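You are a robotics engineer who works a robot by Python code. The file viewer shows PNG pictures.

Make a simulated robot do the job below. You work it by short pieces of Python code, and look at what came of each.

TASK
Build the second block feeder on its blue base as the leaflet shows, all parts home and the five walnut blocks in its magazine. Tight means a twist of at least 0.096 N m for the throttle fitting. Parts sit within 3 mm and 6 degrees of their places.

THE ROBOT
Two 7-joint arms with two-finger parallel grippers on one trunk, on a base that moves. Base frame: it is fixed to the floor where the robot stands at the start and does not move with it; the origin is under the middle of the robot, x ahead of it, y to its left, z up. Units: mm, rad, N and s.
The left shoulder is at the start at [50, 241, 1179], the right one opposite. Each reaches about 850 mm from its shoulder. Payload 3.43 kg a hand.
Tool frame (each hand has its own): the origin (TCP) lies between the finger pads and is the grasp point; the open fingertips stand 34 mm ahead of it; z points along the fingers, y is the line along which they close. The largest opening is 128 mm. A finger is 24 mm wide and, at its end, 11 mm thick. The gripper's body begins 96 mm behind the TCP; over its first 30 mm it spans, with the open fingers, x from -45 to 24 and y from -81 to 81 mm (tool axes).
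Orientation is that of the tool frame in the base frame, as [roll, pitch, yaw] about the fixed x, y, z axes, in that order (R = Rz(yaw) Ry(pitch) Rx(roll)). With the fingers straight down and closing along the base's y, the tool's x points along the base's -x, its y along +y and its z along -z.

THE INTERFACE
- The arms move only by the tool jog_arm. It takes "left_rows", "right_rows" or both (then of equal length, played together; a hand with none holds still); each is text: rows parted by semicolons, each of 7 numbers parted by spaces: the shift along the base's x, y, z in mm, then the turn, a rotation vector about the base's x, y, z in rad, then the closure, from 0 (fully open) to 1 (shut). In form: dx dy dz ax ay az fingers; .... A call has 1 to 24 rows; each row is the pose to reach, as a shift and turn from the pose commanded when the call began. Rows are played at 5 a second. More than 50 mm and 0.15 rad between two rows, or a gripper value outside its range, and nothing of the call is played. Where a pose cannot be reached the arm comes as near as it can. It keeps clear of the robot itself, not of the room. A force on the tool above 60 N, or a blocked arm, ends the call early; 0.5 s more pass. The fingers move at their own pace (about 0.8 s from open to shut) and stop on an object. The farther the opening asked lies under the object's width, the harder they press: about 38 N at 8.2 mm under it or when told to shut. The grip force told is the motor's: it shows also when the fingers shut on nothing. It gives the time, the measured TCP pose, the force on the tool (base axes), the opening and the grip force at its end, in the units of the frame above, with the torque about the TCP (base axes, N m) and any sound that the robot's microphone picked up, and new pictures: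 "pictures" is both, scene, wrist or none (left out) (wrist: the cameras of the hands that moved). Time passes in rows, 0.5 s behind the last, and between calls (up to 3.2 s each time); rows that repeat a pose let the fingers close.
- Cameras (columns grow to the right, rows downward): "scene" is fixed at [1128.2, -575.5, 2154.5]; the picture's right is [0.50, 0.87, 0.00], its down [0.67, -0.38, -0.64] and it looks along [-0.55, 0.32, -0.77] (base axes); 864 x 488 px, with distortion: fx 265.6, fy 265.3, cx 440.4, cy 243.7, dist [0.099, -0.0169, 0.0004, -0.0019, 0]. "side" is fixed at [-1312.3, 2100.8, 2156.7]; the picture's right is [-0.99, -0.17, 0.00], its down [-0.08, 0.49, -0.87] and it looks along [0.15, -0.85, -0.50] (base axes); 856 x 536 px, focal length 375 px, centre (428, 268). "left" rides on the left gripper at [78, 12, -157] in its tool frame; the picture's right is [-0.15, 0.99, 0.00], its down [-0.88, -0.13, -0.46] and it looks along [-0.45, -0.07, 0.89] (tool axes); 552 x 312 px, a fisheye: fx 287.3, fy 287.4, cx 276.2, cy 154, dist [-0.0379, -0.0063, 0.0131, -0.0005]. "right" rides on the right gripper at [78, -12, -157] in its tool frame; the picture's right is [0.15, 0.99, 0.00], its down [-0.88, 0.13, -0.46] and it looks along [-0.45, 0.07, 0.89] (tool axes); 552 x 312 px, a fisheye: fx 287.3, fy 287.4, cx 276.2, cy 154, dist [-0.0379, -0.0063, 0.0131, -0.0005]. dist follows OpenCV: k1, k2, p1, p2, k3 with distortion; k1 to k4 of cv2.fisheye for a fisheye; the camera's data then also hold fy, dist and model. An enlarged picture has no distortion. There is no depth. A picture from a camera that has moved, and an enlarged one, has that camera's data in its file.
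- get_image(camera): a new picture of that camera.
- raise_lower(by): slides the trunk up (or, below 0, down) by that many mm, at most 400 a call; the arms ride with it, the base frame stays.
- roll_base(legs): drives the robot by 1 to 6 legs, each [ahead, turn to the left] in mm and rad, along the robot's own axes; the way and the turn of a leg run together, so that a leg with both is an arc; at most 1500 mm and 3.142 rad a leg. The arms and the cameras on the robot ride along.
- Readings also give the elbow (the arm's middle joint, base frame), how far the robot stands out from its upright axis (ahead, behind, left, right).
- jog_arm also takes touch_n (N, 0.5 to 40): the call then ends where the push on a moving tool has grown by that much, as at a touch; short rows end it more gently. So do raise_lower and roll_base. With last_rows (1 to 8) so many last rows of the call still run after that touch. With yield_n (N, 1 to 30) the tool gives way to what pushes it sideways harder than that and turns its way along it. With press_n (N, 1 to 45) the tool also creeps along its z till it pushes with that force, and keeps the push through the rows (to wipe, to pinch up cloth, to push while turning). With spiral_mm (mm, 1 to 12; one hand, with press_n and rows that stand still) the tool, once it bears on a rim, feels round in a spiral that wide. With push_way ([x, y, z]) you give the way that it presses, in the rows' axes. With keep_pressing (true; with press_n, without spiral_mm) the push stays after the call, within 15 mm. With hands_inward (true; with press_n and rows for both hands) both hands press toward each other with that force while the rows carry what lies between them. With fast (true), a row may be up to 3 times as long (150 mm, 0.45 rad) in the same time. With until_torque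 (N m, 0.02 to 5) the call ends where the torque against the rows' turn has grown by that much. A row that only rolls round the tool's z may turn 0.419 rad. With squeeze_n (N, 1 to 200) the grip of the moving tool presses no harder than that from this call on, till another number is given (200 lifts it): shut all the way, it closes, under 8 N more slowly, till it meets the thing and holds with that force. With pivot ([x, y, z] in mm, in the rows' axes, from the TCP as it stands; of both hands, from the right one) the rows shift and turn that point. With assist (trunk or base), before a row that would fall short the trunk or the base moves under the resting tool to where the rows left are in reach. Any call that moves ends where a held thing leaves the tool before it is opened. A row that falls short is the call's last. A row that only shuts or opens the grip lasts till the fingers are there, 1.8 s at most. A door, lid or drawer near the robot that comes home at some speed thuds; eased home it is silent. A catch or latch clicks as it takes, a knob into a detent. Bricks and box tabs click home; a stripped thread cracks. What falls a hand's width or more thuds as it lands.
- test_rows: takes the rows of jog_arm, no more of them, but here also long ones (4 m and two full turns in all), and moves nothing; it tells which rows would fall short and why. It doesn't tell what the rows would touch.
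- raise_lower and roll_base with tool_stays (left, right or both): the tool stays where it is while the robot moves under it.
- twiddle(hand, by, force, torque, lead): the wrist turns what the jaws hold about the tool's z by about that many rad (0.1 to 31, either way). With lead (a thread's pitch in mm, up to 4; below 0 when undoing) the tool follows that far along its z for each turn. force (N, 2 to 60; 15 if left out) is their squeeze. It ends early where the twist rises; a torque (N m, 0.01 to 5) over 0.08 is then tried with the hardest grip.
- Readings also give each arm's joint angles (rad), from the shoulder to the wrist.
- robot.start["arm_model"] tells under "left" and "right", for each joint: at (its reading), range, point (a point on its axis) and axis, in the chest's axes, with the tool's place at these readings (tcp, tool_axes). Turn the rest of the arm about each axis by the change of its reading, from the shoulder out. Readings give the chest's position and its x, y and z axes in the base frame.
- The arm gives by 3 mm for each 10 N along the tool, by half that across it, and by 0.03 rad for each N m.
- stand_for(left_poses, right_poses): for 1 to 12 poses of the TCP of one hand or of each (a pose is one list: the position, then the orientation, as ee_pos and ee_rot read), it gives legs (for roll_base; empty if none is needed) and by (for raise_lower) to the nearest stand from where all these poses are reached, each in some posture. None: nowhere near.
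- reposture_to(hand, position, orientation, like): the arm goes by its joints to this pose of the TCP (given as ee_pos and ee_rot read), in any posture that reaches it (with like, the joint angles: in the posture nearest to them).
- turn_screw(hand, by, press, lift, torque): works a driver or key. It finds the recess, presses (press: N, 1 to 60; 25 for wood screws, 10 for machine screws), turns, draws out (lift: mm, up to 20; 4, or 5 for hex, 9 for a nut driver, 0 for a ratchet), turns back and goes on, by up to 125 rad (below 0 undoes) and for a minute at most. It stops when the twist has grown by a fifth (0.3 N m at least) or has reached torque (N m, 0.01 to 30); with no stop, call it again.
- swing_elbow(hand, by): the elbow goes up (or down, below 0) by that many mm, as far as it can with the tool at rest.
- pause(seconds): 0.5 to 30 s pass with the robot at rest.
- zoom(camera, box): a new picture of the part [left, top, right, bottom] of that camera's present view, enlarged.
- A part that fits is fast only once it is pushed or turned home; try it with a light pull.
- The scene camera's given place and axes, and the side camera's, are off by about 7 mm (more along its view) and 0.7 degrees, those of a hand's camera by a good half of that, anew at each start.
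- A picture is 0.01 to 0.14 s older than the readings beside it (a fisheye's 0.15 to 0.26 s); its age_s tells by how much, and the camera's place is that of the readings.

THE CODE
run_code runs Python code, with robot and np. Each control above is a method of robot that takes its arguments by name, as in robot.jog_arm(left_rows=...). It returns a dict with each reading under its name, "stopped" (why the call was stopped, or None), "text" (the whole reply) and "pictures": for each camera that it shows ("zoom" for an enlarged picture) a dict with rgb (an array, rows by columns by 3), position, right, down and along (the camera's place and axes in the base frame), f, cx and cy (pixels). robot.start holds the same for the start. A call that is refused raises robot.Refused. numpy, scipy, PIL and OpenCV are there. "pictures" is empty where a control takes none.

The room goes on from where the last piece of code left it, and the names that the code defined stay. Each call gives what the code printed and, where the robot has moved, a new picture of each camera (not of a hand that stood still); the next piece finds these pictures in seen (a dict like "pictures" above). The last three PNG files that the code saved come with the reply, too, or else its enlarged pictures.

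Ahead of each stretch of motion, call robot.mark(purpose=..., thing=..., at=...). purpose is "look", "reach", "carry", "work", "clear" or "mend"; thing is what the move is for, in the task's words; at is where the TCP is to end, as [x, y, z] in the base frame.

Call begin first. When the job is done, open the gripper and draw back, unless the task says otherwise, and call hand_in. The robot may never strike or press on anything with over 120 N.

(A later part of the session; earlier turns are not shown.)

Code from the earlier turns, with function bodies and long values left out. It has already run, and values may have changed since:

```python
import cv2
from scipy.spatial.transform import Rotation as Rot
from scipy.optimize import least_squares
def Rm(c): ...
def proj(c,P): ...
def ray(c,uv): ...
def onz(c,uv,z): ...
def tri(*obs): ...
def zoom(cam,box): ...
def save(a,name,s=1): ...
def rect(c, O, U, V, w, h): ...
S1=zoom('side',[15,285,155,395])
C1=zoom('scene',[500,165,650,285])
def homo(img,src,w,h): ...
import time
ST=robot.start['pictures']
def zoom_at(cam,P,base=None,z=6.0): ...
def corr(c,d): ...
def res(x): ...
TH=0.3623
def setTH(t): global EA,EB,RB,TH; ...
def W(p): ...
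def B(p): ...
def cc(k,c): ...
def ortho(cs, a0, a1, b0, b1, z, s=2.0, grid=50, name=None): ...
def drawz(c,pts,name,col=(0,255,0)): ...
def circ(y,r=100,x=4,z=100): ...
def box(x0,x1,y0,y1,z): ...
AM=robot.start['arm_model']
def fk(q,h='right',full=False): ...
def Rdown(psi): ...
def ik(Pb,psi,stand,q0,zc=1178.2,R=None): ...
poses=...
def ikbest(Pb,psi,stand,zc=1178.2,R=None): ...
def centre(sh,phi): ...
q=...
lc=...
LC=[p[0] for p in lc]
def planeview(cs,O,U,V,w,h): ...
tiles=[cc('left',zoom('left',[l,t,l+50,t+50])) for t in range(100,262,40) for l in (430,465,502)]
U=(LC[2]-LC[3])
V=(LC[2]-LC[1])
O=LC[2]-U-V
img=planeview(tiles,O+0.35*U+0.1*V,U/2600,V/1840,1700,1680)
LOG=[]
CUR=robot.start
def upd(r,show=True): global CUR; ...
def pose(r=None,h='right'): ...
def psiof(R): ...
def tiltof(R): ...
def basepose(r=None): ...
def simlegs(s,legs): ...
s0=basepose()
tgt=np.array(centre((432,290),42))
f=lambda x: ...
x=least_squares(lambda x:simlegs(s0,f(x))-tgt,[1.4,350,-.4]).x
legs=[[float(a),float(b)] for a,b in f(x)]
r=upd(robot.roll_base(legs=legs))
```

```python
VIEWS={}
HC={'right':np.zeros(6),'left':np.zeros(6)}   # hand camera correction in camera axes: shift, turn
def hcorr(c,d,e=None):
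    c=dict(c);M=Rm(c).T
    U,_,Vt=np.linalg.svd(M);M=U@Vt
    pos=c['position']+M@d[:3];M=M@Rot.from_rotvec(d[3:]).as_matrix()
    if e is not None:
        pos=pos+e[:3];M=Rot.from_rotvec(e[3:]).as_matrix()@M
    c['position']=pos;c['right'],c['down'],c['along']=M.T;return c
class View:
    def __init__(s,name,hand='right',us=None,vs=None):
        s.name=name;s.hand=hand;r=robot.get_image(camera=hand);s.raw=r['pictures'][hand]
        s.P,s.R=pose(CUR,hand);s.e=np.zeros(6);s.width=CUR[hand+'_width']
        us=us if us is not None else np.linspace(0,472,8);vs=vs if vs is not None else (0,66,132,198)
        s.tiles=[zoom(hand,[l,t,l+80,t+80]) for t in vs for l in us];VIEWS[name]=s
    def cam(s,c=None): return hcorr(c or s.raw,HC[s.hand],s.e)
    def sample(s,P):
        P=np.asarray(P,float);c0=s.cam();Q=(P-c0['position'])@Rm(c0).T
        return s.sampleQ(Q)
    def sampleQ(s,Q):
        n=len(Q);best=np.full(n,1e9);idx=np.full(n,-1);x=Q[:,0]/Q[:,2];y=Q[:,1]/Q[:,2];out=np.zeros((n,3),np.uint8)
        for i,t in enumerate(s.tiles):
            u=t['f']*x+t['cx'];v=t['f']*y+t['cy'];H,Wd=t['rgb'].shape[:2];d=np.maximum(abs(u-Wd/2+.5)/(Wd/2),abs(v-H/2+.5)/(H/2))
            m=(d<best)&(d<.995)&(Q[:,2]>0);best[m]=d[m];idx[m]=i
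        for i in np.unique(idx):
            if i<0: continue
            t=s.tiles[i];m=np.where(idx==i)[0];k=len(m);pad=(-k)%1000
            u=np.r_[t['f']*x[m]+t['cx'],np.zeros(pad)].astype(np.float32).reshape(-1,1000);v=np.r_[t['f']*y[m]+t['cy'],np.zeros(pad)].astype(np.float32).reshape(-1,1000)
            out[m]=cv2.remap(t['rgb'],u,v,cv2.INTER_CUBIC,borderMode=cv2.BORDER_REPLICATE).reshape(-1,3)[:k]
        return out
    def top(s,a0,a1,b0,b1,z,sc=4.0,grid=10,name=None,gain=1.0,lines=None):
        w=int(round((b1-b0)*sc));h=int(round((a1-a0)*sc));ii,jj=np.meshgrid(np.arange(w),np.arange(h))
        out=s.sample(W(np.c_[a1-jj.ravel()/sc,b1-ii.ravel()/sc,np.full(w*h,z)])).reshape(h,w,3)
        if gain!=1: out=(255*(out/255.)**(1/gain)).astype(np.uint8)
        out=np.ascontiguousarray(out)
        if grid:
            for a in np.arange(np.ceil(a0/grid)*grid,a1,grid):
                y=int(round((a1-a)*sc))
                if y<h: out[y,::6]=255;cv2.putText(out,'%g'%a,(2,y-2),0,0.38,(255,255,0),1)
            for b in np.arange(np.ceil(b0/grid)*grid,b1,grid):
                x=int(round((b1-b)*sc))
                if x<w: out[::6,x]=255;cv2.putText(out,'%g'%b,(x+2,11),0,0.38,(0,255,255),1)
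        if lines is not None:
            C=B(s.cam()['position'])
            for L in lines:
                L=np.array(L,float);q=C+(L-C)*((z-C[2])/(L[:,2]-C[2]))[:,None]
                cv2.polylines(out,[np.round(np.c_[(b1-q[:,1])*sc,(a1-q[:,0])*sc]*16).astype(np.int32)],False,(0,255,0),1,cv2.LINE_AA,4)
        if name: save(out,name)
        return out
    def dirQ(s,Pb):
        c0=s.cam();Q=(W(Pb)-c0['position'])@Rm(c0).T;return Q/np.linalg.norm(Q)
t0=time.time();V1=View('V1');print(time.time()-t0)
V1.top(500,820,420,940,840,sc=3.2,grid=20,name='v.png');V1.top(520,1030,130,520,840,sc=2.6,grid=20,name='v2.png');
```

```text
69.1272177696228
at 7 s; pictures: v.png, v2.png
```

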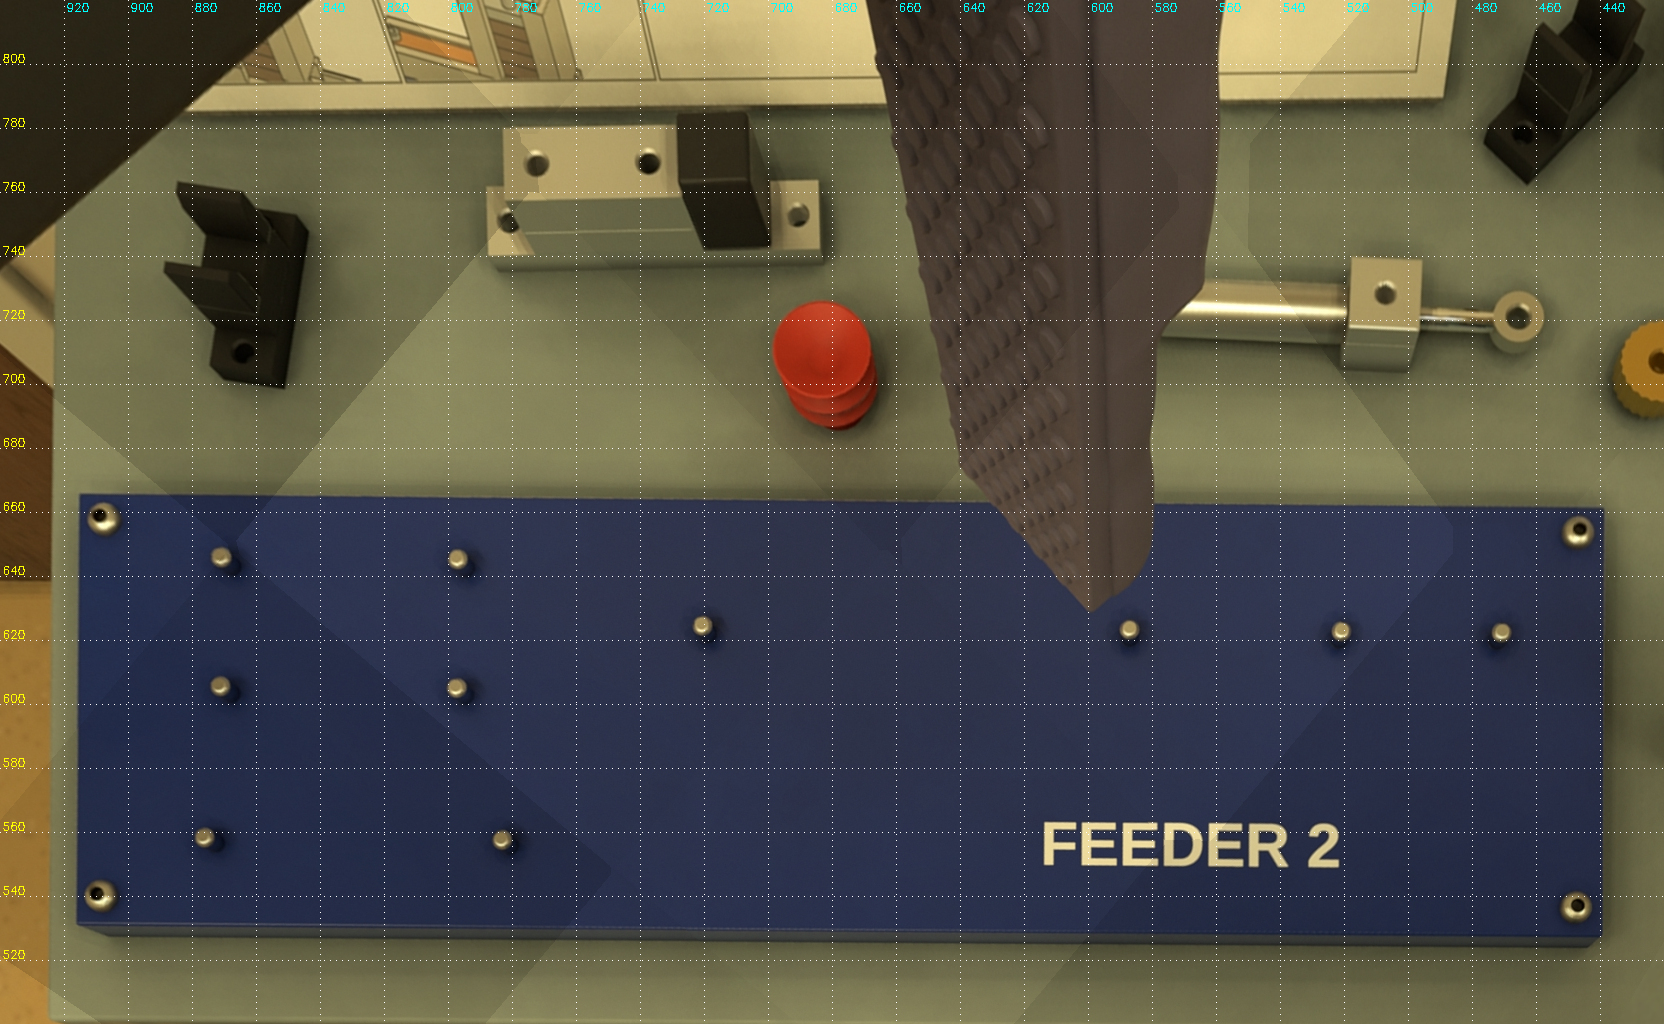

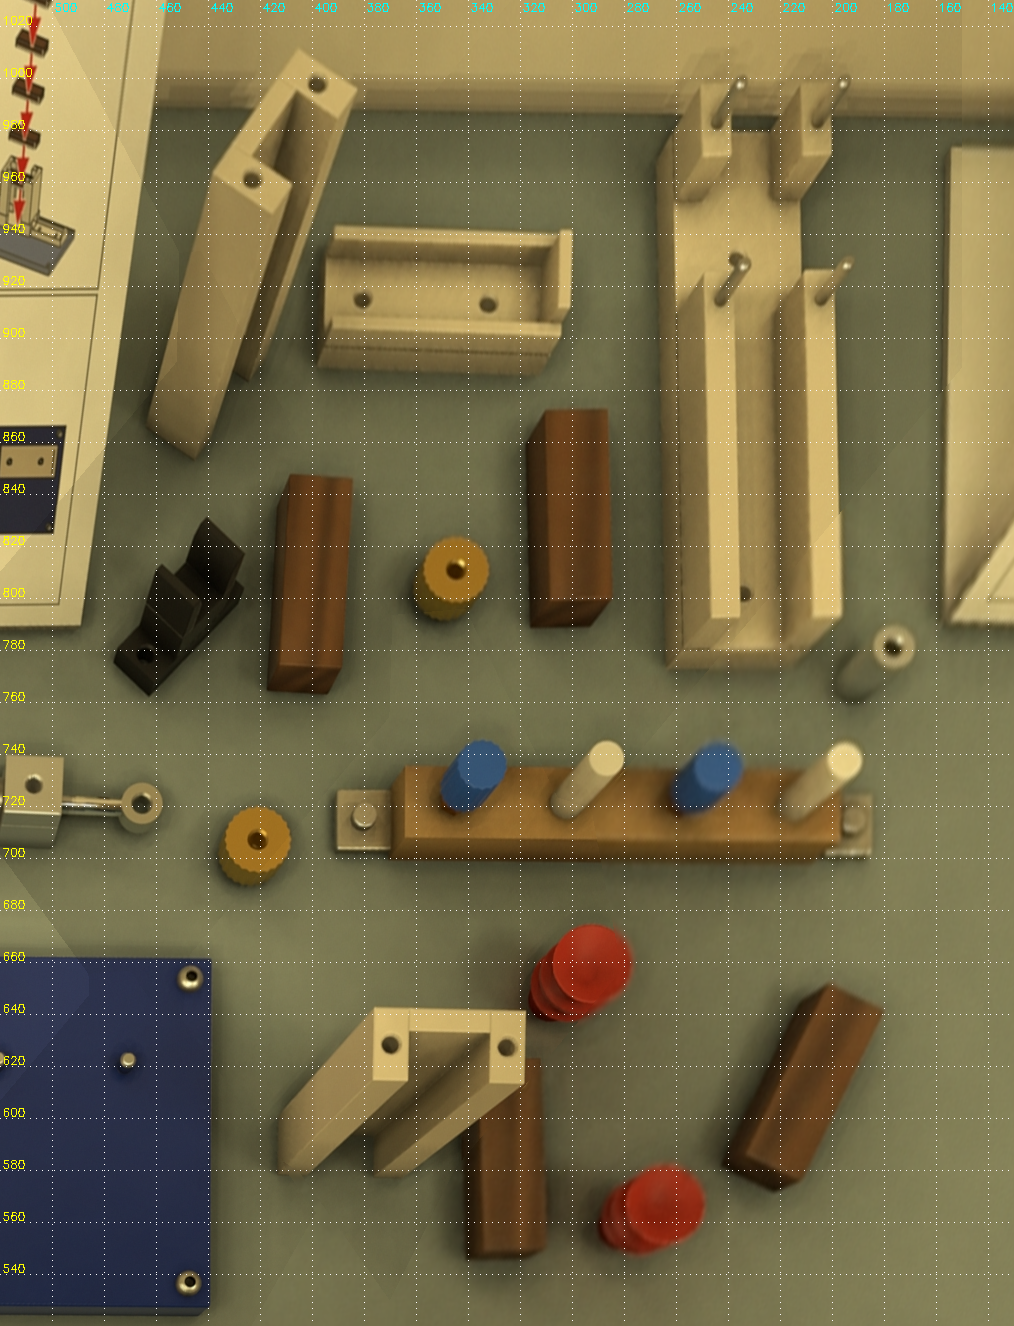

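```python
CLOS=0.0   # last commanded closure of the right hand
def clo(w): return float(np.clip(1-w/128.,0,1))
def mkrows(wps,step=42.,turn=0.135,blend=40.,ease=True,P0=None,R0=None,c0=None,minrows=1):
    """wps: list of (bench position, psi deg (unwrapped from the present) or None or rotation matrix, opening mm or None)."""
    if P0 is None: P0,R0=pose()
    c0=CLOS if c0 is None else c0
    pts=[np.r_[np.zeros(6),c0]];ps0=psiof(R0);last=ps0
    for p,psi,w in wps:
        if psi is None: rv=pts[-1][3:6]
        elif np.ndim(psi)==2:
            rv=Rot.from_matrix(psi@R0.T).as_rotvec()
            n=np.linalg.norm(rv)
            if n>1e-6:
                alt=rv*(1-2*np.pi/n)
                if np.linalg.norm(alt-pts[-1][3:6])<np.linalg.norm(rv-pts[-1][3:6]): rv=alt
        else:
            d=(psi-last+180)%360-180;last=last+d
            rv=Rot.from_matrix(Rdown(psi)@R0.T).as_rotvec();n=np.linalg.norm(rv)
            if n>1e-6:
                alt=rv*(1-2*np.pi/n);want=np.radians(last-ps0)
                if abs(alt[2]-want)<abs(rv[2]-want): rv=alt
        pts.append(np.r_[W(p)-P0,rv,pts[-1][6] if w is None else clo(w)])
    pts=np.array(pts)
    dense=[pts[0]]
    for i in range(1,len(pts)-1):
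        a,b,c=pts[i-1],pts[i],pts[i+1];la=np.linalg.norm((b-a)[:3]);lb=np.linalg.norm((c-b)[:3])
        bl=blend[i-1] if np.ndim(blend) else blend
        p=b+(a-b)*min(.5,bl/max(la,1e-6));q=b+(c-b)*min(.5,bl/max(lb,1e-6))
        for t in np.linspace(0,1,12): dense.append((1-t)**2*p+2*t*(1-t)*b+t*t*q)
    dense.append(pts[-1]);dense=np.array(dense);D=np.diff(dense,axis=0)
    s=np.r_[0,np.cumsum(np.maximum(np.maximum(np.linalg.norm(D[:,:3],axis=1)/step,np.linalg.norm(D[:,3:6],axis=1)/turn),1e-9))]
    L=s[-1];n=max(minrows,1)
    while True:
        wv=np.ones(n)
        if ease: wv=np.minimum(1,np.minimum((np.arange(n)+1)/2.,(n-np.arange(n))/2.6))
        if L/wv.sum()<=1: break
        n+=1
    ss=np.cumsum(wv)/wv.sum()*L
    return np.array([[np.interp(x,s,dense[:,k]) for k in range(7)] for x in ss])
def txt(rows): return '; '.join(' '.join('%.4f'%v for v in r) for r in rows)
def jog(rows,show=True,**kw):
    global CLOS
    rows=np.array(rows,float)
    while len(rows):
        n=len(rows) if len(rows)<=24 else min(24,(len(rows)+1)//2+4);part=rows[:n];rest=rows[n:].copy()
        r=robot.jog_arm(right_rows=txt(part),**kw);CLOS=float(part[-1,6]);upd(r,show)
        if r['stopped']: break
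        if len(rest):
            rest[:,:3]-=part[-1,:3];rest[:,3:6]=(Rot.from_rotvec(rest[:,3:6])*Rot.from_rotvec(part[-1,3:6]).inv()).as_rotvec()
        rows=rest
    return r
def test(rows): print(len(rows),robot.test_rows(right_rows=txt(rows[-24:] if len(rows)>24 else rows))['text'])
rows=mkrows([((700,450,1030),-165,110)]);test(rows)
test(mkrows([((700,450,1030),-165,110),((865,234,940),180,70),((865,234,865),180,60)]))
```

```text
10 every row is in reach
18 every row is in reach
at 7 s; pictures: scene, side
```

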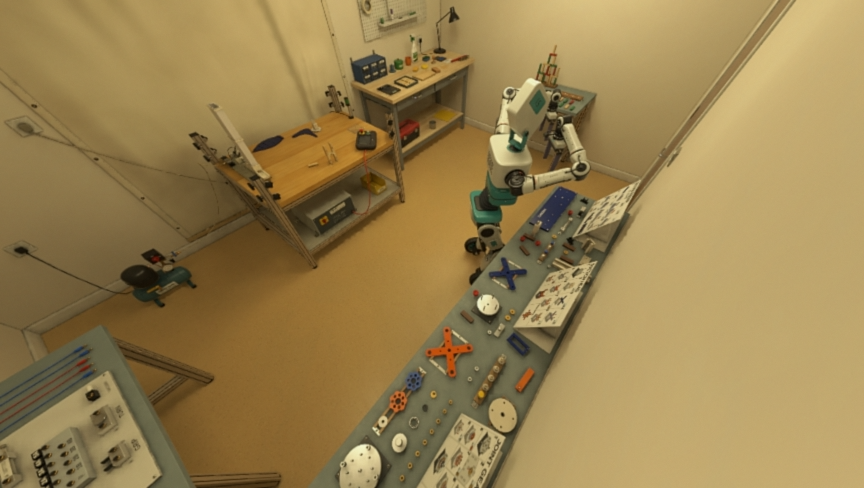

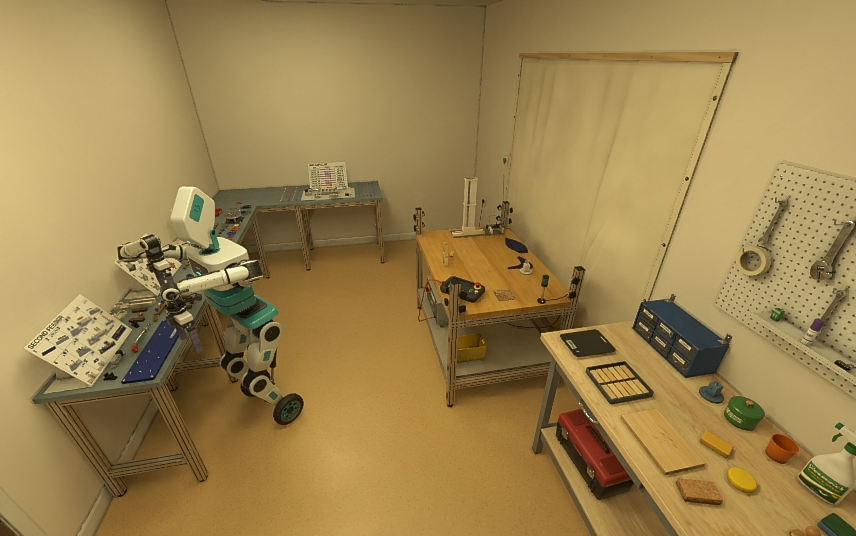

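```python
robot.mark(purpose='reach',thing='guide channel of the feeder',at=list(W([875,234,862])))
jog(mkrows([((665,465,1035),-162,110)]))
V2=View('V2')
V2.top(560,1030,130,760,840,sc=2.6,grid=20,name='v.png');
```

```text
t=9.8 stop=None TCP(b)=[ 665.1   465.06 1030.  ] psi=-161.99 tilt=[-0.17 -0.21] F(b)=[ 0.3 -0.1 -0.6] T(b)=[0.02 0.   0.02] w=110.8 g=0.1
   q [ 1.77  1.16 -1.46  2.22 -1.32  1.75 -1.64] elbow [ 717.  175. 1209.] chest [ 234.   437.7 1177.7]
   > right joints allow a turn about the tool's z of: [4.712, -1.396]
at 10 s; pictures: scene, right, side, v.png
```

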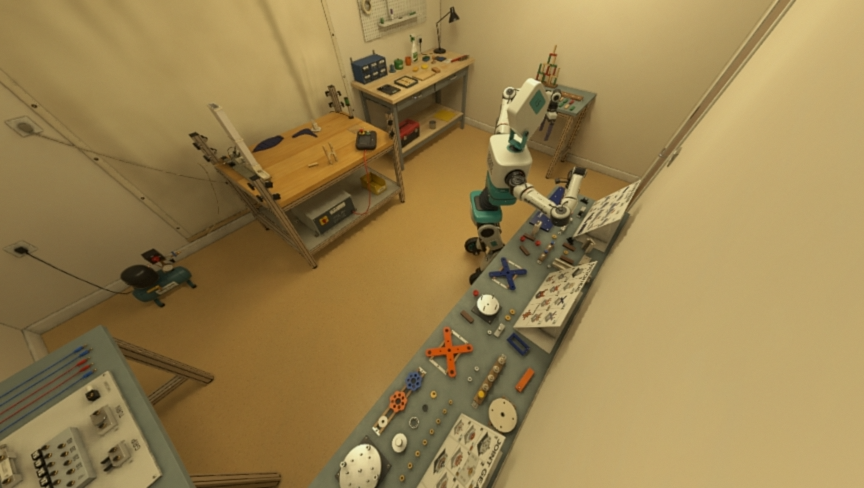

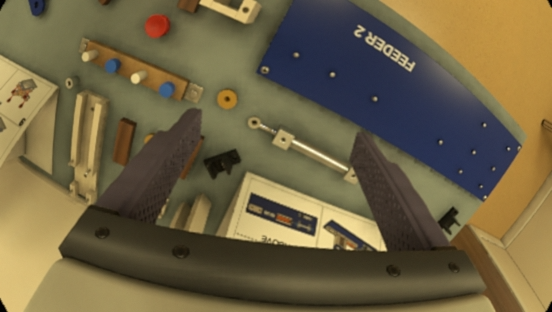

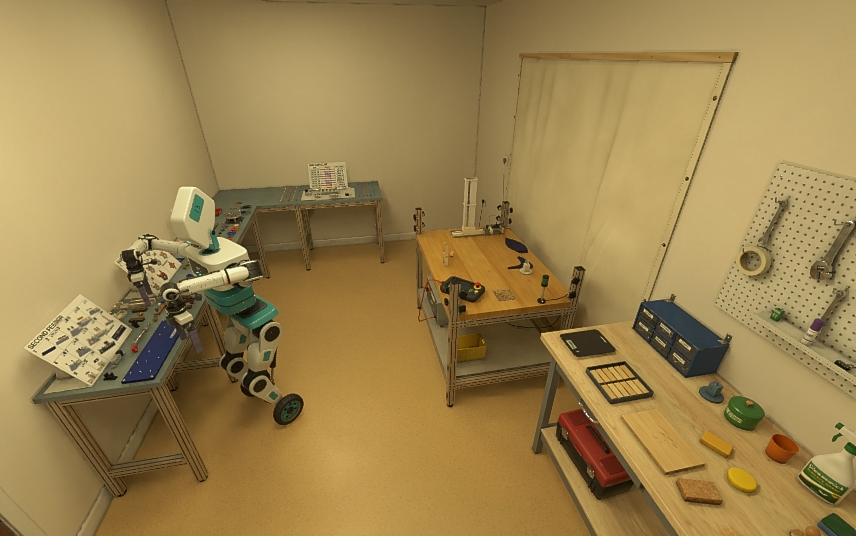

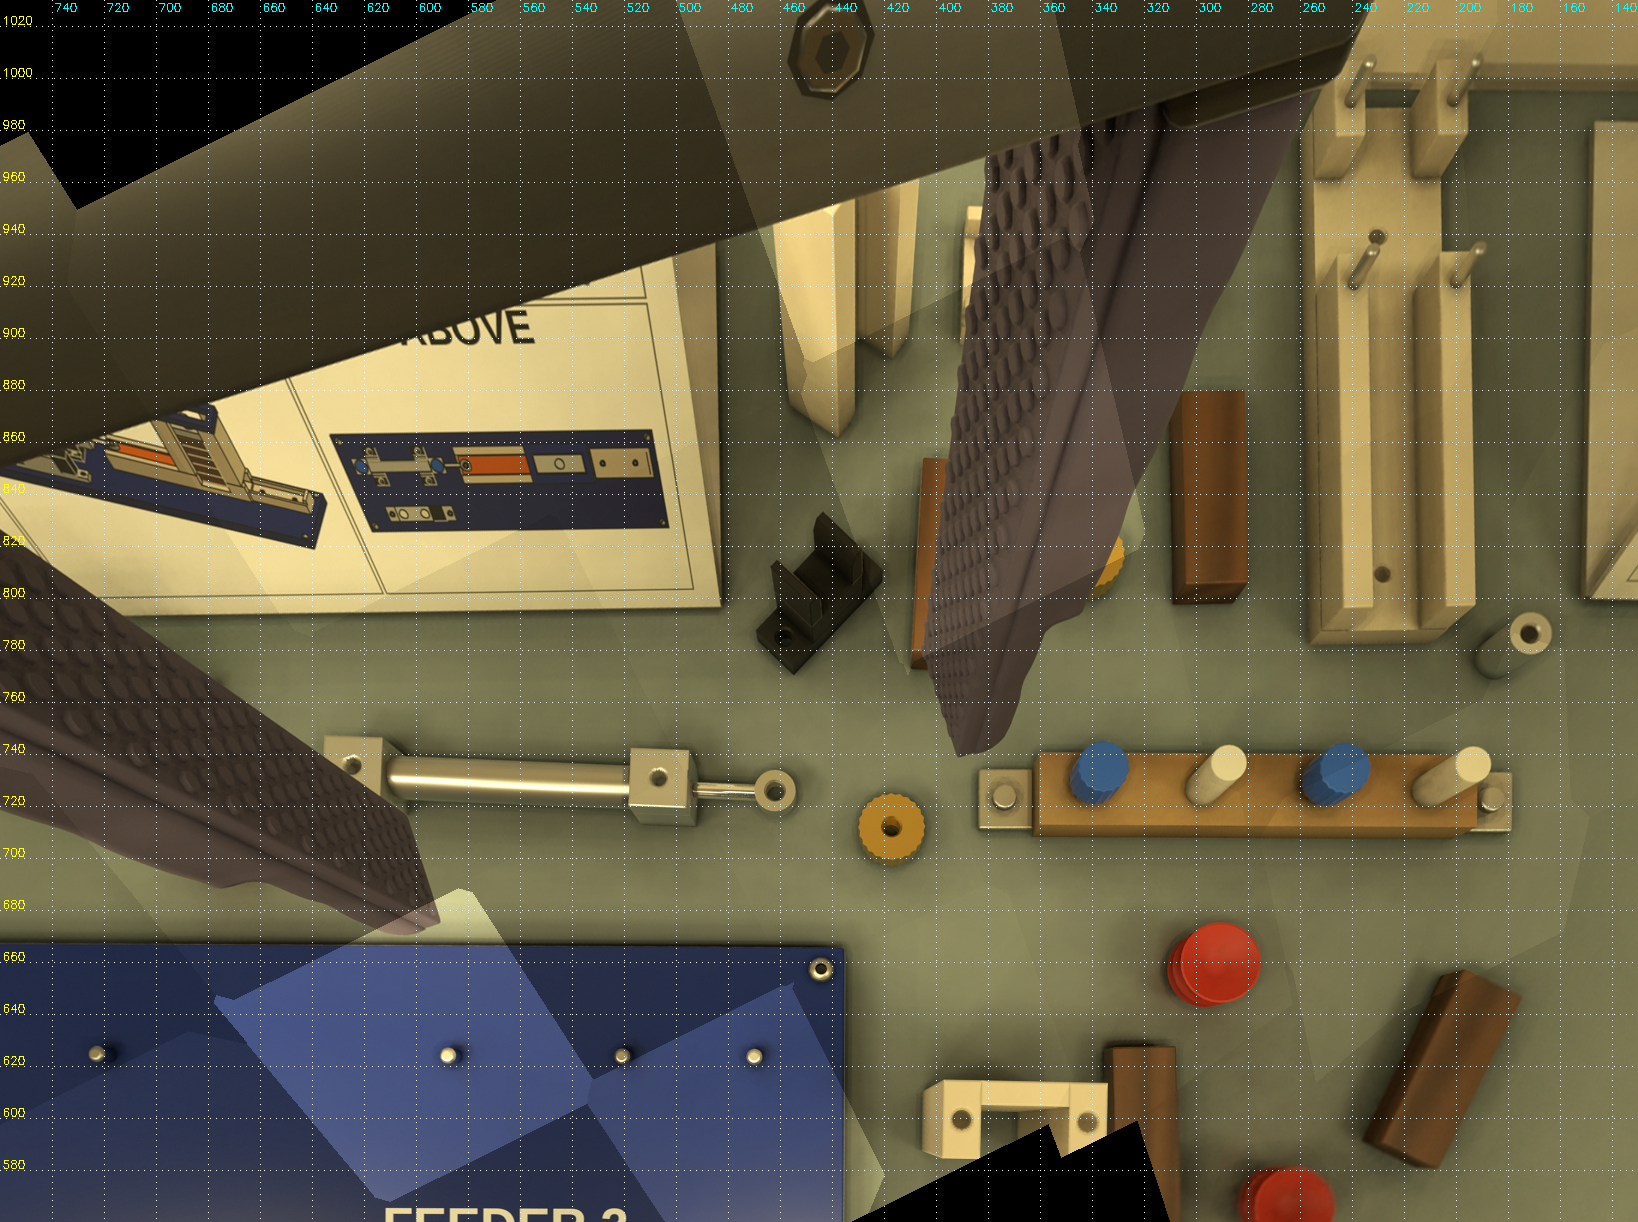

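```python
from scipy.ndimage import gaussian_filter,map_coordinates
from scipy.optimize import minimize
OBS={}   # (view,name)->unit direction in raw camera axes
LM={}    # name -> bench position
def circfit(img,sc,r0,r1,pol,search,c0=None):
    g=img.astype(float).mean(2) if img.ndim==3 else img.astype(float);g=gaussian_filter(np.log(g+12),0.12*sc)
    gy,gx=np.gradient(g);th=np.linspace(0,2*np.pi,48,endpoint=False);cs,sn=np.cos(th),np.sin(th)
    c0=np.array(img.shape[1::-1])/2 if c0 is None else np.array(c0)
    def score(X):
        X=np.atleast_2d(X);xx=X[:,0:1]+X[:,2:3]*cs;yy=X[:,1:2]+X[:,2:3]*sn
        d=map_coordinates(gx,[yy,xx],order=1)*cs+map_coordinates(gy,[yy,xx],order=1)*sn
        d=np.abs(d) if pol==0 else -pol*d
        return (np.sign(d)*np.sqrt(np.abs(d))).mean(1)
    o=np.arange(-search,search+.01,0.2)*sc
    G=np.array(np.meshgrid(c0[0]+o,c0[1]+o,np.arange(r0,r1+.01,0.15)*sc)).reshape(3,-1).T
    x=G[np.argmax(score(G))]
    x=minimize(lambda x:-score(x)[0]+max(0,r0*sc-x[2])+max(0,x[2]-r1*sc),x,method='Nelder-Mead',options=dict(initial_simplex=x+np.r_[np.zeros((1,3)),np.eye(3)],xatol=.02)).x
    return x,score(x)[0]
def montage(ims,name,cols=8):
    h=max(i.shape[0] for i in ims);w=max(i.shape[1] for i in ims);cols=min(cols,len(ims));rows=(len(ims)+cols-1)//cols
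    out=np.zeros((rows*(h+2),cols*(w+2),3),np.uint8)
    for k,i in enumerate(ims): y=(k//cols)*(h+2);x=(k%cols)*(w+2);out[y:y+i.shape[0],x:x+i.shape[1]]=i
    save(out,name)
def meas(V,name,p,r=(2,3),pol=1,search=2.5,half=8,sc=12,gain=1.0,store=True,chan=None):
    p=np.array(p,float);half=max(half,r[1]+search+1)
    img=V.top(p[0]-half,p[0]+half,p[1]-half,p[1]+half,p[2],sc,grid=0,gain=gain)
    x,s=circfit(img if chan is None else chan(img.astype(float)),sc,r[0],r[1],pol,search)
    q=np.array([p[0]+half-x[1]/sc,p[1]+half-x[0]/sc,p[2]])
    if store: OBS[(V.name,name)]=V.dirQ(q)
    im=img.copy();th=np.linspace(0,2*np.pi,24,endpoint=False)
    for t in th: cv2.circle(im,(int(round((x[0]+x[2]*np.cos(t))*16)),int(round((x[1]+x[2]*np.sin(t))*16))),8,(0,255,0),-1,cv2.LINE_AA,4)
    cv2.putText(im,'%s %s r%.2f'%(V.name,name,x[2]/sc),(2,12),0,0.42,(255,255,0),1)
    cv2.putText(im,'%.2f %.2f'%(q[0],q[1]),(2,im.shape[0]-4),0,0.42,(255,255,0),1)
    return q,im
ims=[]
pin1={'P1':(622.4,470.8),'P2':(623,520.8),'P3':(623.4,587),'P4':(624.6,720.5),'C2a':(645.2,797),'C2b':(605,797.3),'C1a':(646,871),'C1b':(605.6,871.2),'Va':(557.6,783),'Vb':(558.4,876)}
for n,p in pin1.items(): ims.append(meas(V1,n,(*p,840),r=(1.5,2.4),pol=1)[1])
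for n,p in {'gH1':(801.5,234),'gH2':(930,237),'tH1':(915,381),'tH2':(913,332.5),'nut':(707,421),'port1':(728.3,507),'eye':(721,465.5),'w1a':(628,370),'w1b':(627,325),'w2a':(961,423),'w2b':(997.5,398),'spc':(781,176.5)}.items():
    if n not in('gH1',): ims.append(meas(V1,n,(*p,840),r=(2.6,4.2),pol=-1,search=1.5)[1])
montage(ims,'v.png')
V2.top(520,680,400,940,840,sc=3,grid=20,name='v2.png');
```

```text
at 10 s; pictures: v.png, v2.png
```

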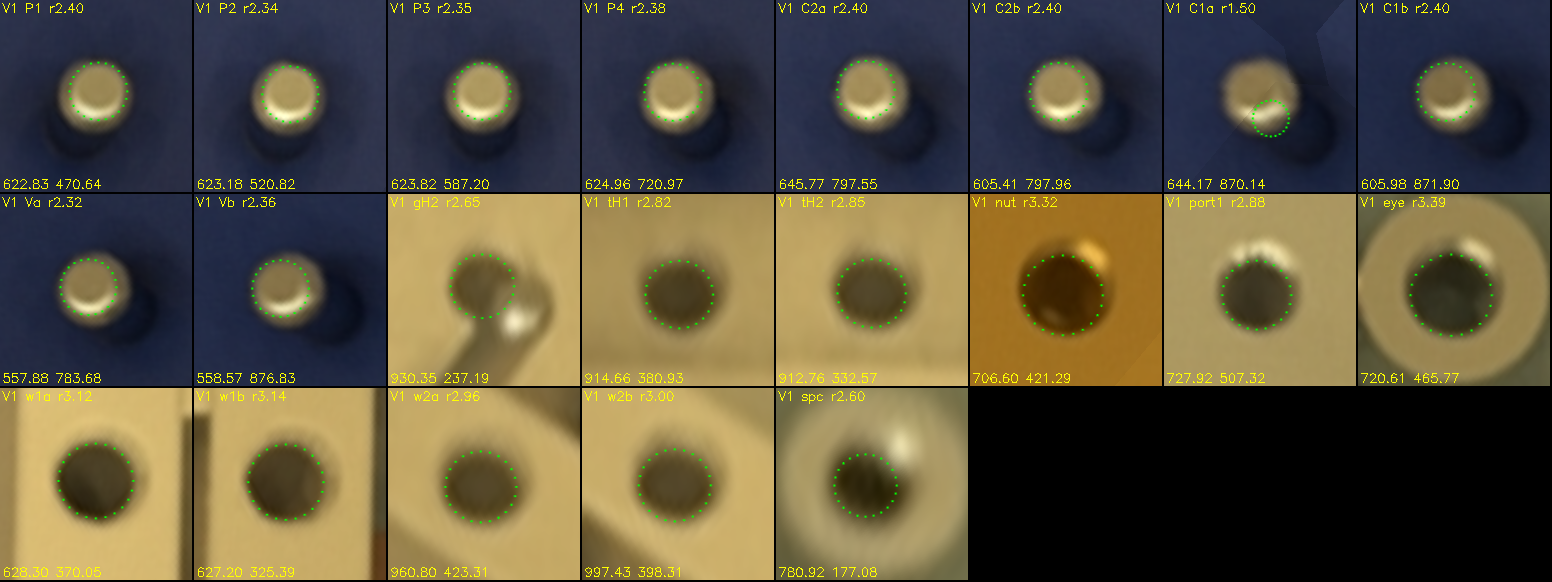

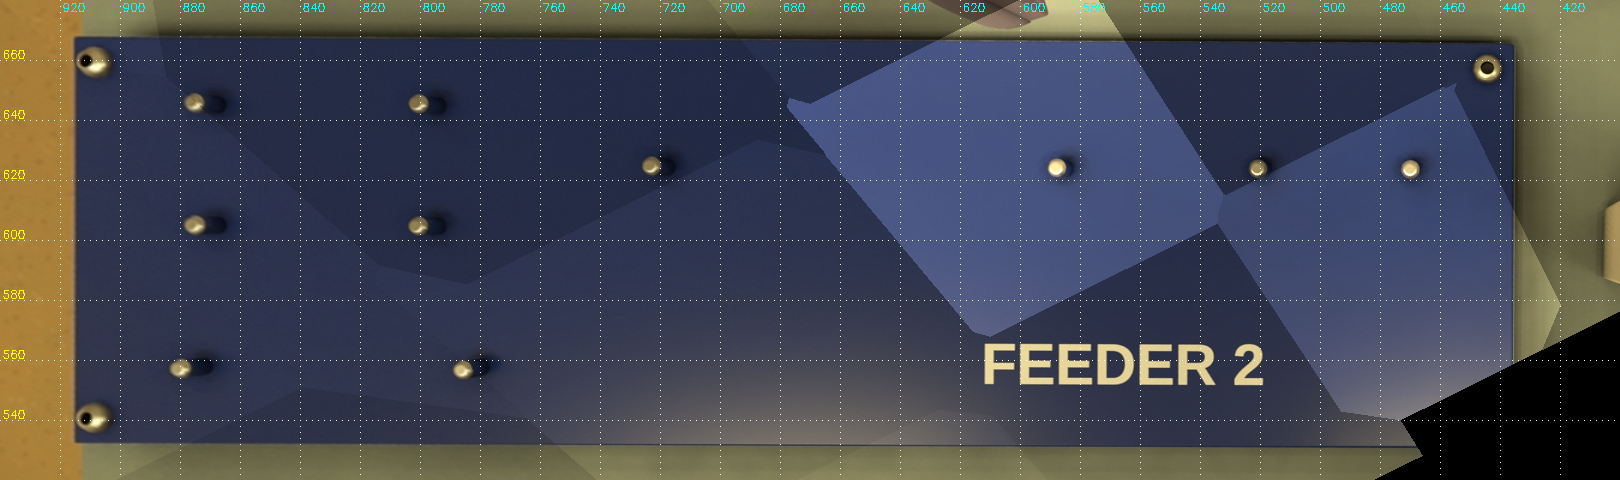

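```python
def normtiles(V):
    for t in V.tiles:
        if 'rgb0' in t: continue
        H,Wd=t['rgb'].shape[:2];ii,jj=np.meshgrid(np.arange(10,Wd-10,12),np.arange(10,H-10,12))
        Q=np.c_[(ii.ravel()-t['cx'])/t['f'],(jj.ravel()-t['cy'])/t['f'],np.ones(ii.size)]
        uv=proj(V.raw,V.raw['position']+Q@Rm(V.raw));h,w=V.raw['rgb'].shape[:2]
        ok=(uv[:,0]>0)&(uv[:,0]<w-1)&(uv[:,1]>0)&(uv[:,1]<h-1)
        a=V.raw['rgb'][uv[ok,1].round().astype(int),uv[ok,0].round().astype(int)].astype(float)
        b=cv2.blur(t['rgb'],(6,6))[jj.ravel()[ok],ii.ravel()[ok]].astype(float)
        g=np.median((a+3)/(b+3),axis=0);t['rgb0']=t['rgb'];t['rgb']=np.clip(t['rgb']*g,0,255).astype(np.uint8)
normtiles(V1);normtiles(V2)
_init=View.__init__
def _i2(s,*a,**k): _init(s,*a,**k);normtiles(s)
View.__init__=_i2
PIN=dict(r=(2.8,3.3),pol=1);HOLE=dict(r=(2.6,4.0),pol=-1,search=1.5)
ims=[]
for n,p in pin1.items(): ims.append(meas(V1,n,(*p,840),**PIN)[1])
for n,p in {'P1':(623.7,470),'P2':(624,520.7),'P3':(624,587.8),'P4':(624.7,723),'C2a':(645.5,800.7),'C2b':(604.8,800.7),'C1a':(646,875.5),'C1b':(605,875.3),'Va':(556.8,785.7),'Vb':(557,880)}.items(): ims.append(meas(V2,n,(*p,840),**PIN)[1])
for n,p in {'gH1':(809,228.5),'gH2':(938.7,230.5),'nut':(712,417.2),'port1':(730.8,506.6),'eye':(725.6,462),'w1a':(599.5,390.5),'w1b':(598.3,342),'spc':(786,172)}.items(): ims.append(meas(V2,n,(*p,840),**HOLE)[1])
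montage(ims,'v.png')
def lmtri(n):
    A=np.zeros((3,3));b=np.zeros(3);k=0
    for (v,m),d in OBS.items():
        if m==n:
            c=VIEWS[v].cam();d=d@Rm(c);M=np.eye(3)-np.outer(d,d);A+=M;b+=M@c['position'];k+=1
    return B(np.linalg.solve(A,b)) if k>1 else None
PLANES=[['P1','P2','P3','P4','C2a','C2b','C1a','C1b','Va','Vb'],['w1a','w1b','w2a','w2b'],['gH1','gH2'],['tH1','tH2']]
def ba(views=None,verbose=True,sp=0.3,sr=0.0015,fixHC=False):
    from scipy.sparse import lil_matrix
    vs=views or sorted({v for v,_ in OBS});ob=[(v,n,d) for (v,n),d in OBS.items() if v in vs]
    ns=[n for n in sorted({n for _,n,_ in ob}) if sum(1 for o in ob if o[1]==n)>1]
    ob=[o for o in ob if o[1] in ns];X0=np.array([lmtri(n) for n in ns]);hands=['right','left']
    vi=np.array([vs.index(o[0]) for o in ob]);ni=np.array([ns.index(o[1]) for o in ob]);Dd=np.array([o[2] for o in ob])
    H0=np.array([HC[h] for h in hands])
    def un(x): return x[:12].reshape(2,6),x[12:12+6*len(vs)].reshape(-1,6),x[12+6*len(vs):].reshape(-1,3)
    def rr(x):
        h,e,X=un(x);cs=[hcorr(VIEWS[v].raw,h[hands.index(VIEWS[v].hand)],e[i]) for i,v in enumerate(vs)]
        Ms=np.array([Rm(c) for c in cs]);Cs=np.array([c['position'] for c in cs])
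        Q=np.einsum('nij,nj->ni',Ms[vi],W(X)[ni]-Cs[vi]);dist=np.linalg.norm(Q,axis=1)
        return np.cross(Q/dist[:,None],Dd)*dist[:,None],dist
    def f(x):
        h,e,X=un(x);r,dist=rr(x);r=[(r/(0.06+dist[:,None]*0.0003)).ravel(),(e/np.array([sp]*3+[sr]*3)).ravel()]
        r.append(((h-H0)/np.array([.001]*3+[1e-6]*3)).ravel() if fixHC else (h/np.array([3.]*3+[0.007]*3)).ravel())
        for pl in PLANES:
            z=np.array([X[ns.index(n),2] for n in pl if n in ns])
            if len(z)>1: r.append((z-z.mean())/0.08)
        return np.concatenate(r)
    x0=np.r_[H0.ravel(),np.array([VIEWS[v].e for v in vs]).ravel(),X0.ravel()]
    s=least_squares(f,x0,x_scale=np.r_[np.tile([1,1,1,.002,.002,.002],2+len(vs)),np.ones(X0.size)],loss='soft_l1',f_scale=2.)
    h,e,X=un(s.x)
    for i,k in enumerate(hands): HC[k]=h[i]
    for i,v in enumerate(vs): VIEWS[v].e=e[i]
    for n,p in zip(ns,X): LM[n]=p
    r=np.linalg.norm(rr(s.x)[0],axis=1)
    if verbose:
        sd=np.sqrt(np.diag(np.linalg.inv(s.jac.T@s.jac)))
        print('HC',HC['right'][:3],np.degrees(HC['right'][3:]),'sd',sd[:3],np.degrees(sd[3:6]),'rms',np.sqrt((r**2).mean()).round(3))
        for v in vs[-8:]: print(' ',v,B(VIEWS[v].e[:3]),np.degrees(B(VIEWS[v].e[3:])))
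        print('  worst',[(ob[i][0],ob[i][1],round(r[i],2)) for i in np.argsort(-r)[:5]])
    return ns
del OBS[('V1','gH2')]
for n in ba(): print(n,LM[n])
```

```text
HC [ 0.055 -1.688 -0.85 ] [ 0.253 -0.326 -0.076] sd [2.59  3.032 3.011] [0.198 0.164 0.251] rms 0.093
  V1 [ 0.028 -0.036  0.076] [-0.058 -0.111  0.041]
  V2 [-0.028  0.036 -0.076] [ 0.069  0.076 -0.045]
  worst [('V1', 'nut', np.float64(0.41)), ('V2', 'nut', np.float64(0.2)), ('V2', 'C1b', np.float64(0.1)), ('V1', 'w1b', np.float64(0.1)), ('V1', 'P1', np.float64(0.09))]
C1a [642.936 860.838 846.298]
C1b [603.171 861.019 846.295]
C2a [642.458 788.423 846.303]
C2b [602.746 788.683 846.307]
P1 [620.626 466.46  846.302]
P2 [620.881 516.172 846.304]
P3 [621.265 581.61  846.301]
P4 [622.097 713.171 846.303]
Va [555.927 774.604 846.302]
Vb [556.604 865.818 846.299]
eye [723.739 459.12  837.774]
nut [710.135 414.386 837.734]
port1 [726.018 502.306 845.282]
spc [780.264 172.31  845.657]
w1a [596.253 396.158 913.752]
w1b [595.324 357.944 913.759]
at 10 s; pictures: v.png
```

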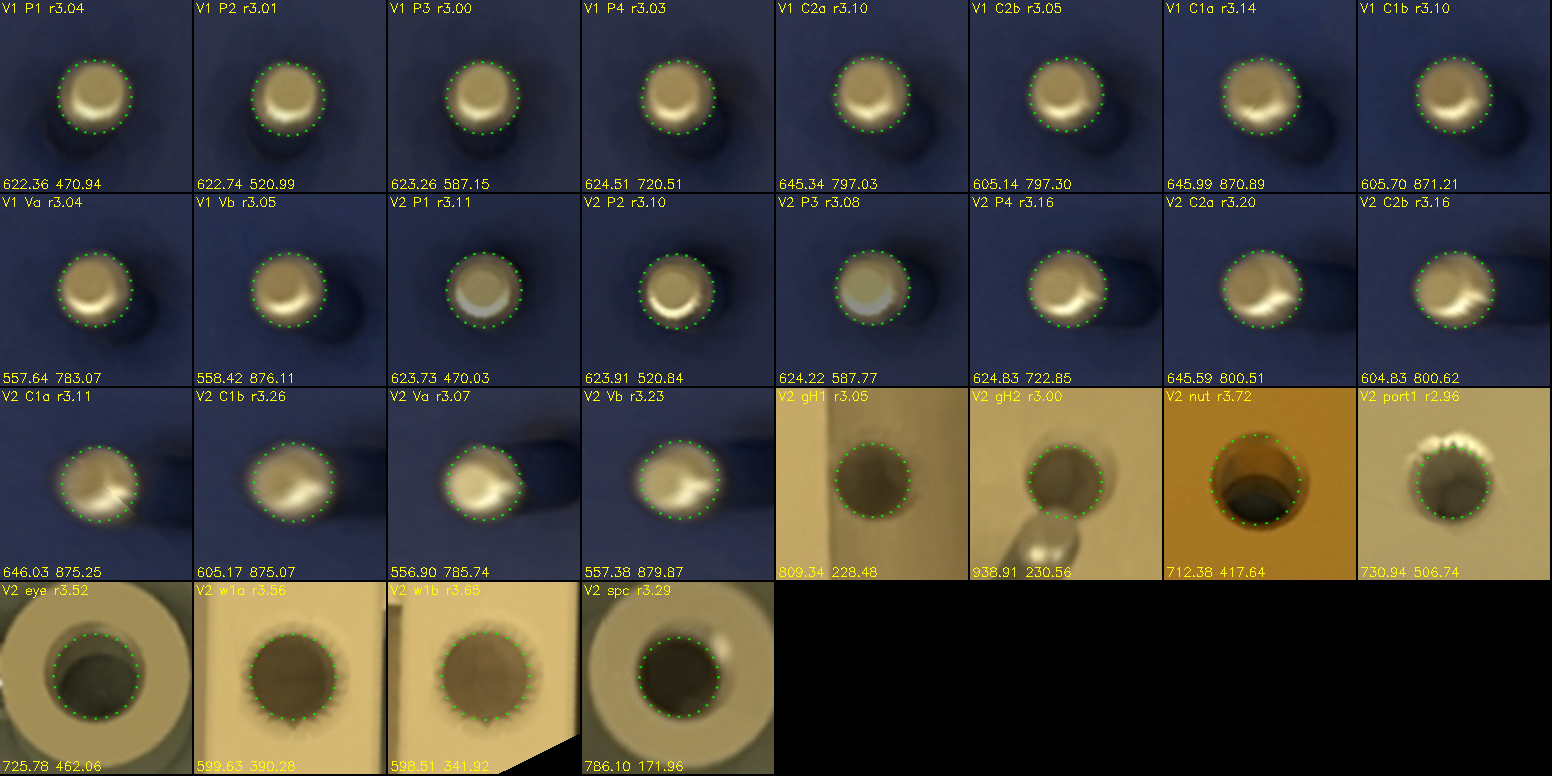

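```python
jog(mkrows([((845,226,950),180,64)]))
V3=View('V3')
V3.top(690,1040,90,480,835,sc=3.6,grid=20,name='v.png');
```

```text
t=12.3 stop=None TCP(b)=[844.27 224.76 955.7 ] psi=-179.75 tilt=[0.17 0.09] F(b)=[-0.   0.2  0. ] T(b)=[0.02 0.02 0.05] w=69.7 g=0.0
   q [ 1.54  1.74 -1.49  1.76 -1.56  1.62 -2.4 ] elbow [ 611.   40. 1176.] chest [ 234.1  439.3 1174. ]
   > right joints allow a turn about the tool's z of: [5.411, -0.524]
at 12 s; pictures: scene, right, side, v.png
```

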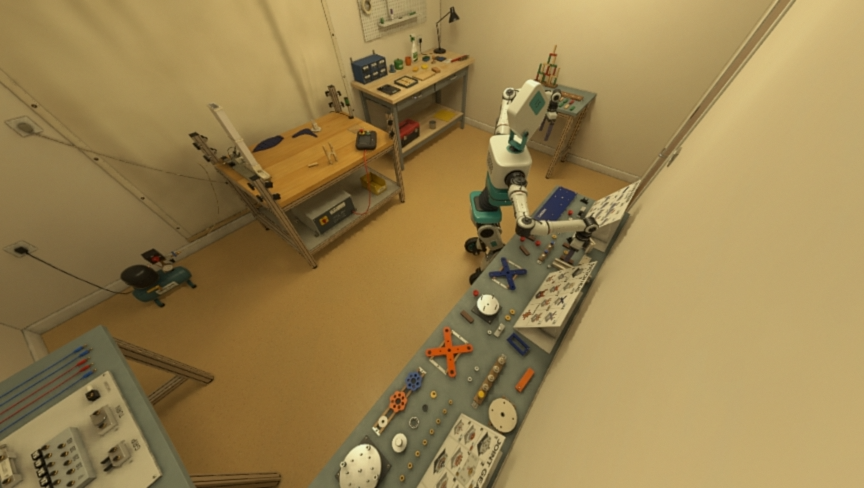

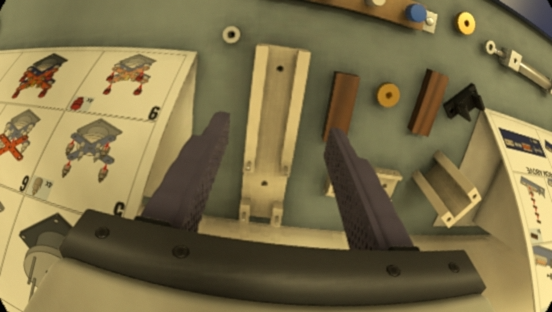

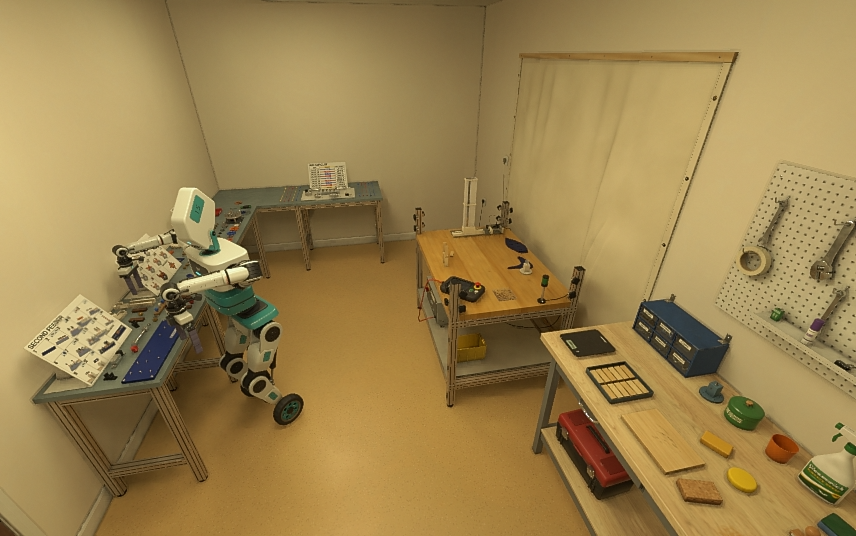

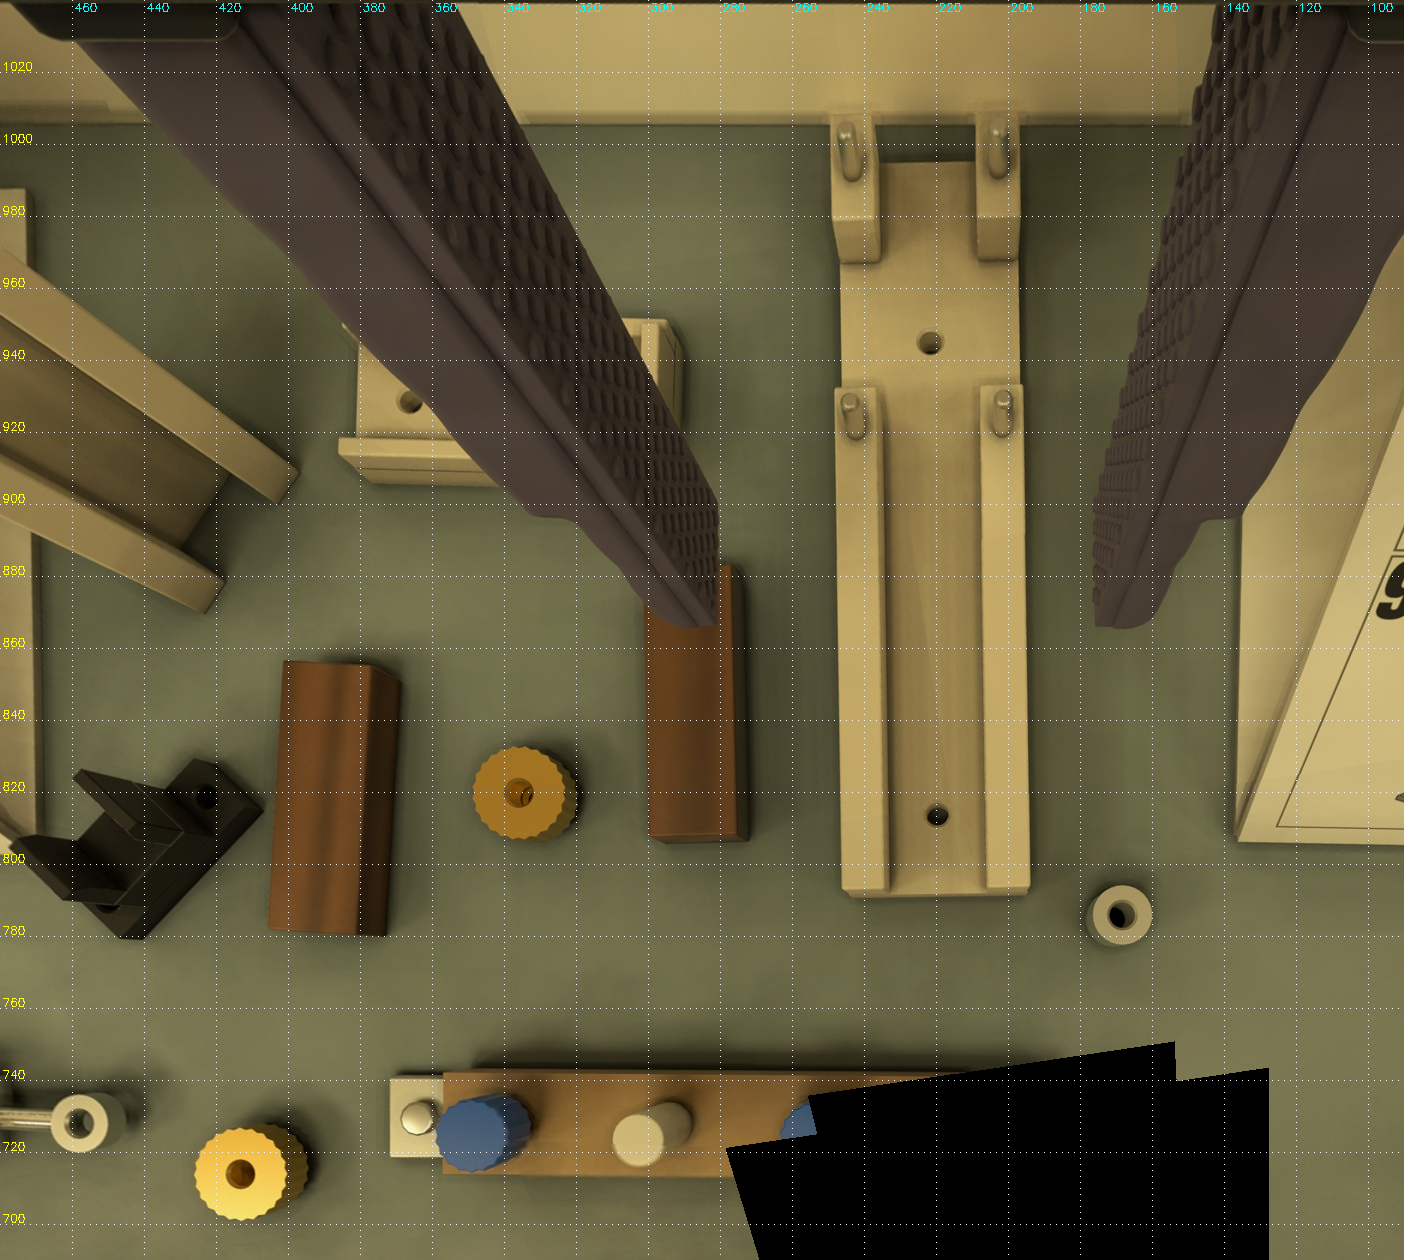

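```python
r=robot.get_image(camera='right');print(r.keys(),r['text'])
for V in (V1,V2,V3):
    print(V.name,V.raw['position'],V.tiles[0]['position'],V.tiles[-1]['position'],V.raw['along'],V.tiles[-1]['along'],'camera in tool',V.R.T@(V.raw['position']-V.P),(V.R.T@Rm(V.raw).T).T.ravel())
print(r['pictures']['right']['position'])
c=ST['right'];P,R=pose(robot.start);print(R.T@(c['position']-P),(R.T@Rm(c).T).T)
```

```text
dict_keys(['stopped', 'text', 'taken', 'pictures']) taken
V1 [ 176.8  689.3 1327.3] [ 176.8  689.3 1327.3] [ 176.8  689.3 1327.3] [ 0.148  0.43  -0.891] [ 0.148  0.43  -0.891] camera in tool [  77.164  -12.429 -156.07 ] [ 0.146  0.989 -0.003 -0.882  0.129 -0.454 -0.449  0.069  0.891]
V2 [ 405.   612.5 1188.8] [ 405.   612.5 1188.8] [ 405.   612.5 1188.8] [ 0.307  0.331 -0.892] [ 0.307  0.331 -0.892] camera in tool [  77.636  -13.09  -158.457] [ 0.147  0.989 -0.001 -0.881  0.13  -0.455 -0.45   0.068  0.891]
V3 [ 643.6  469.3 1111.7] [ 643.6  469.3 1111.7] [ 643.6  469.3 1111.7] [ 0.399  0.223 -0.89 ] [ 0.399  0.223 -0.89 ] camera in tool [  75.706  -13.458 -156.249] [ 0.145  0.989  0.002 -0.882  0.13  -0.454 -0.449  0.064  0.891]
[ 643.6  469.3 1111.7]
[  77.323  -12.003 -157.665] [[ 0.147  0.989  0.002]
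 [-0.879  0.132 -0.458]
 [-0.454  0.066  0.889]]
at 12 s; pictures: none, as the robot has not moved
```

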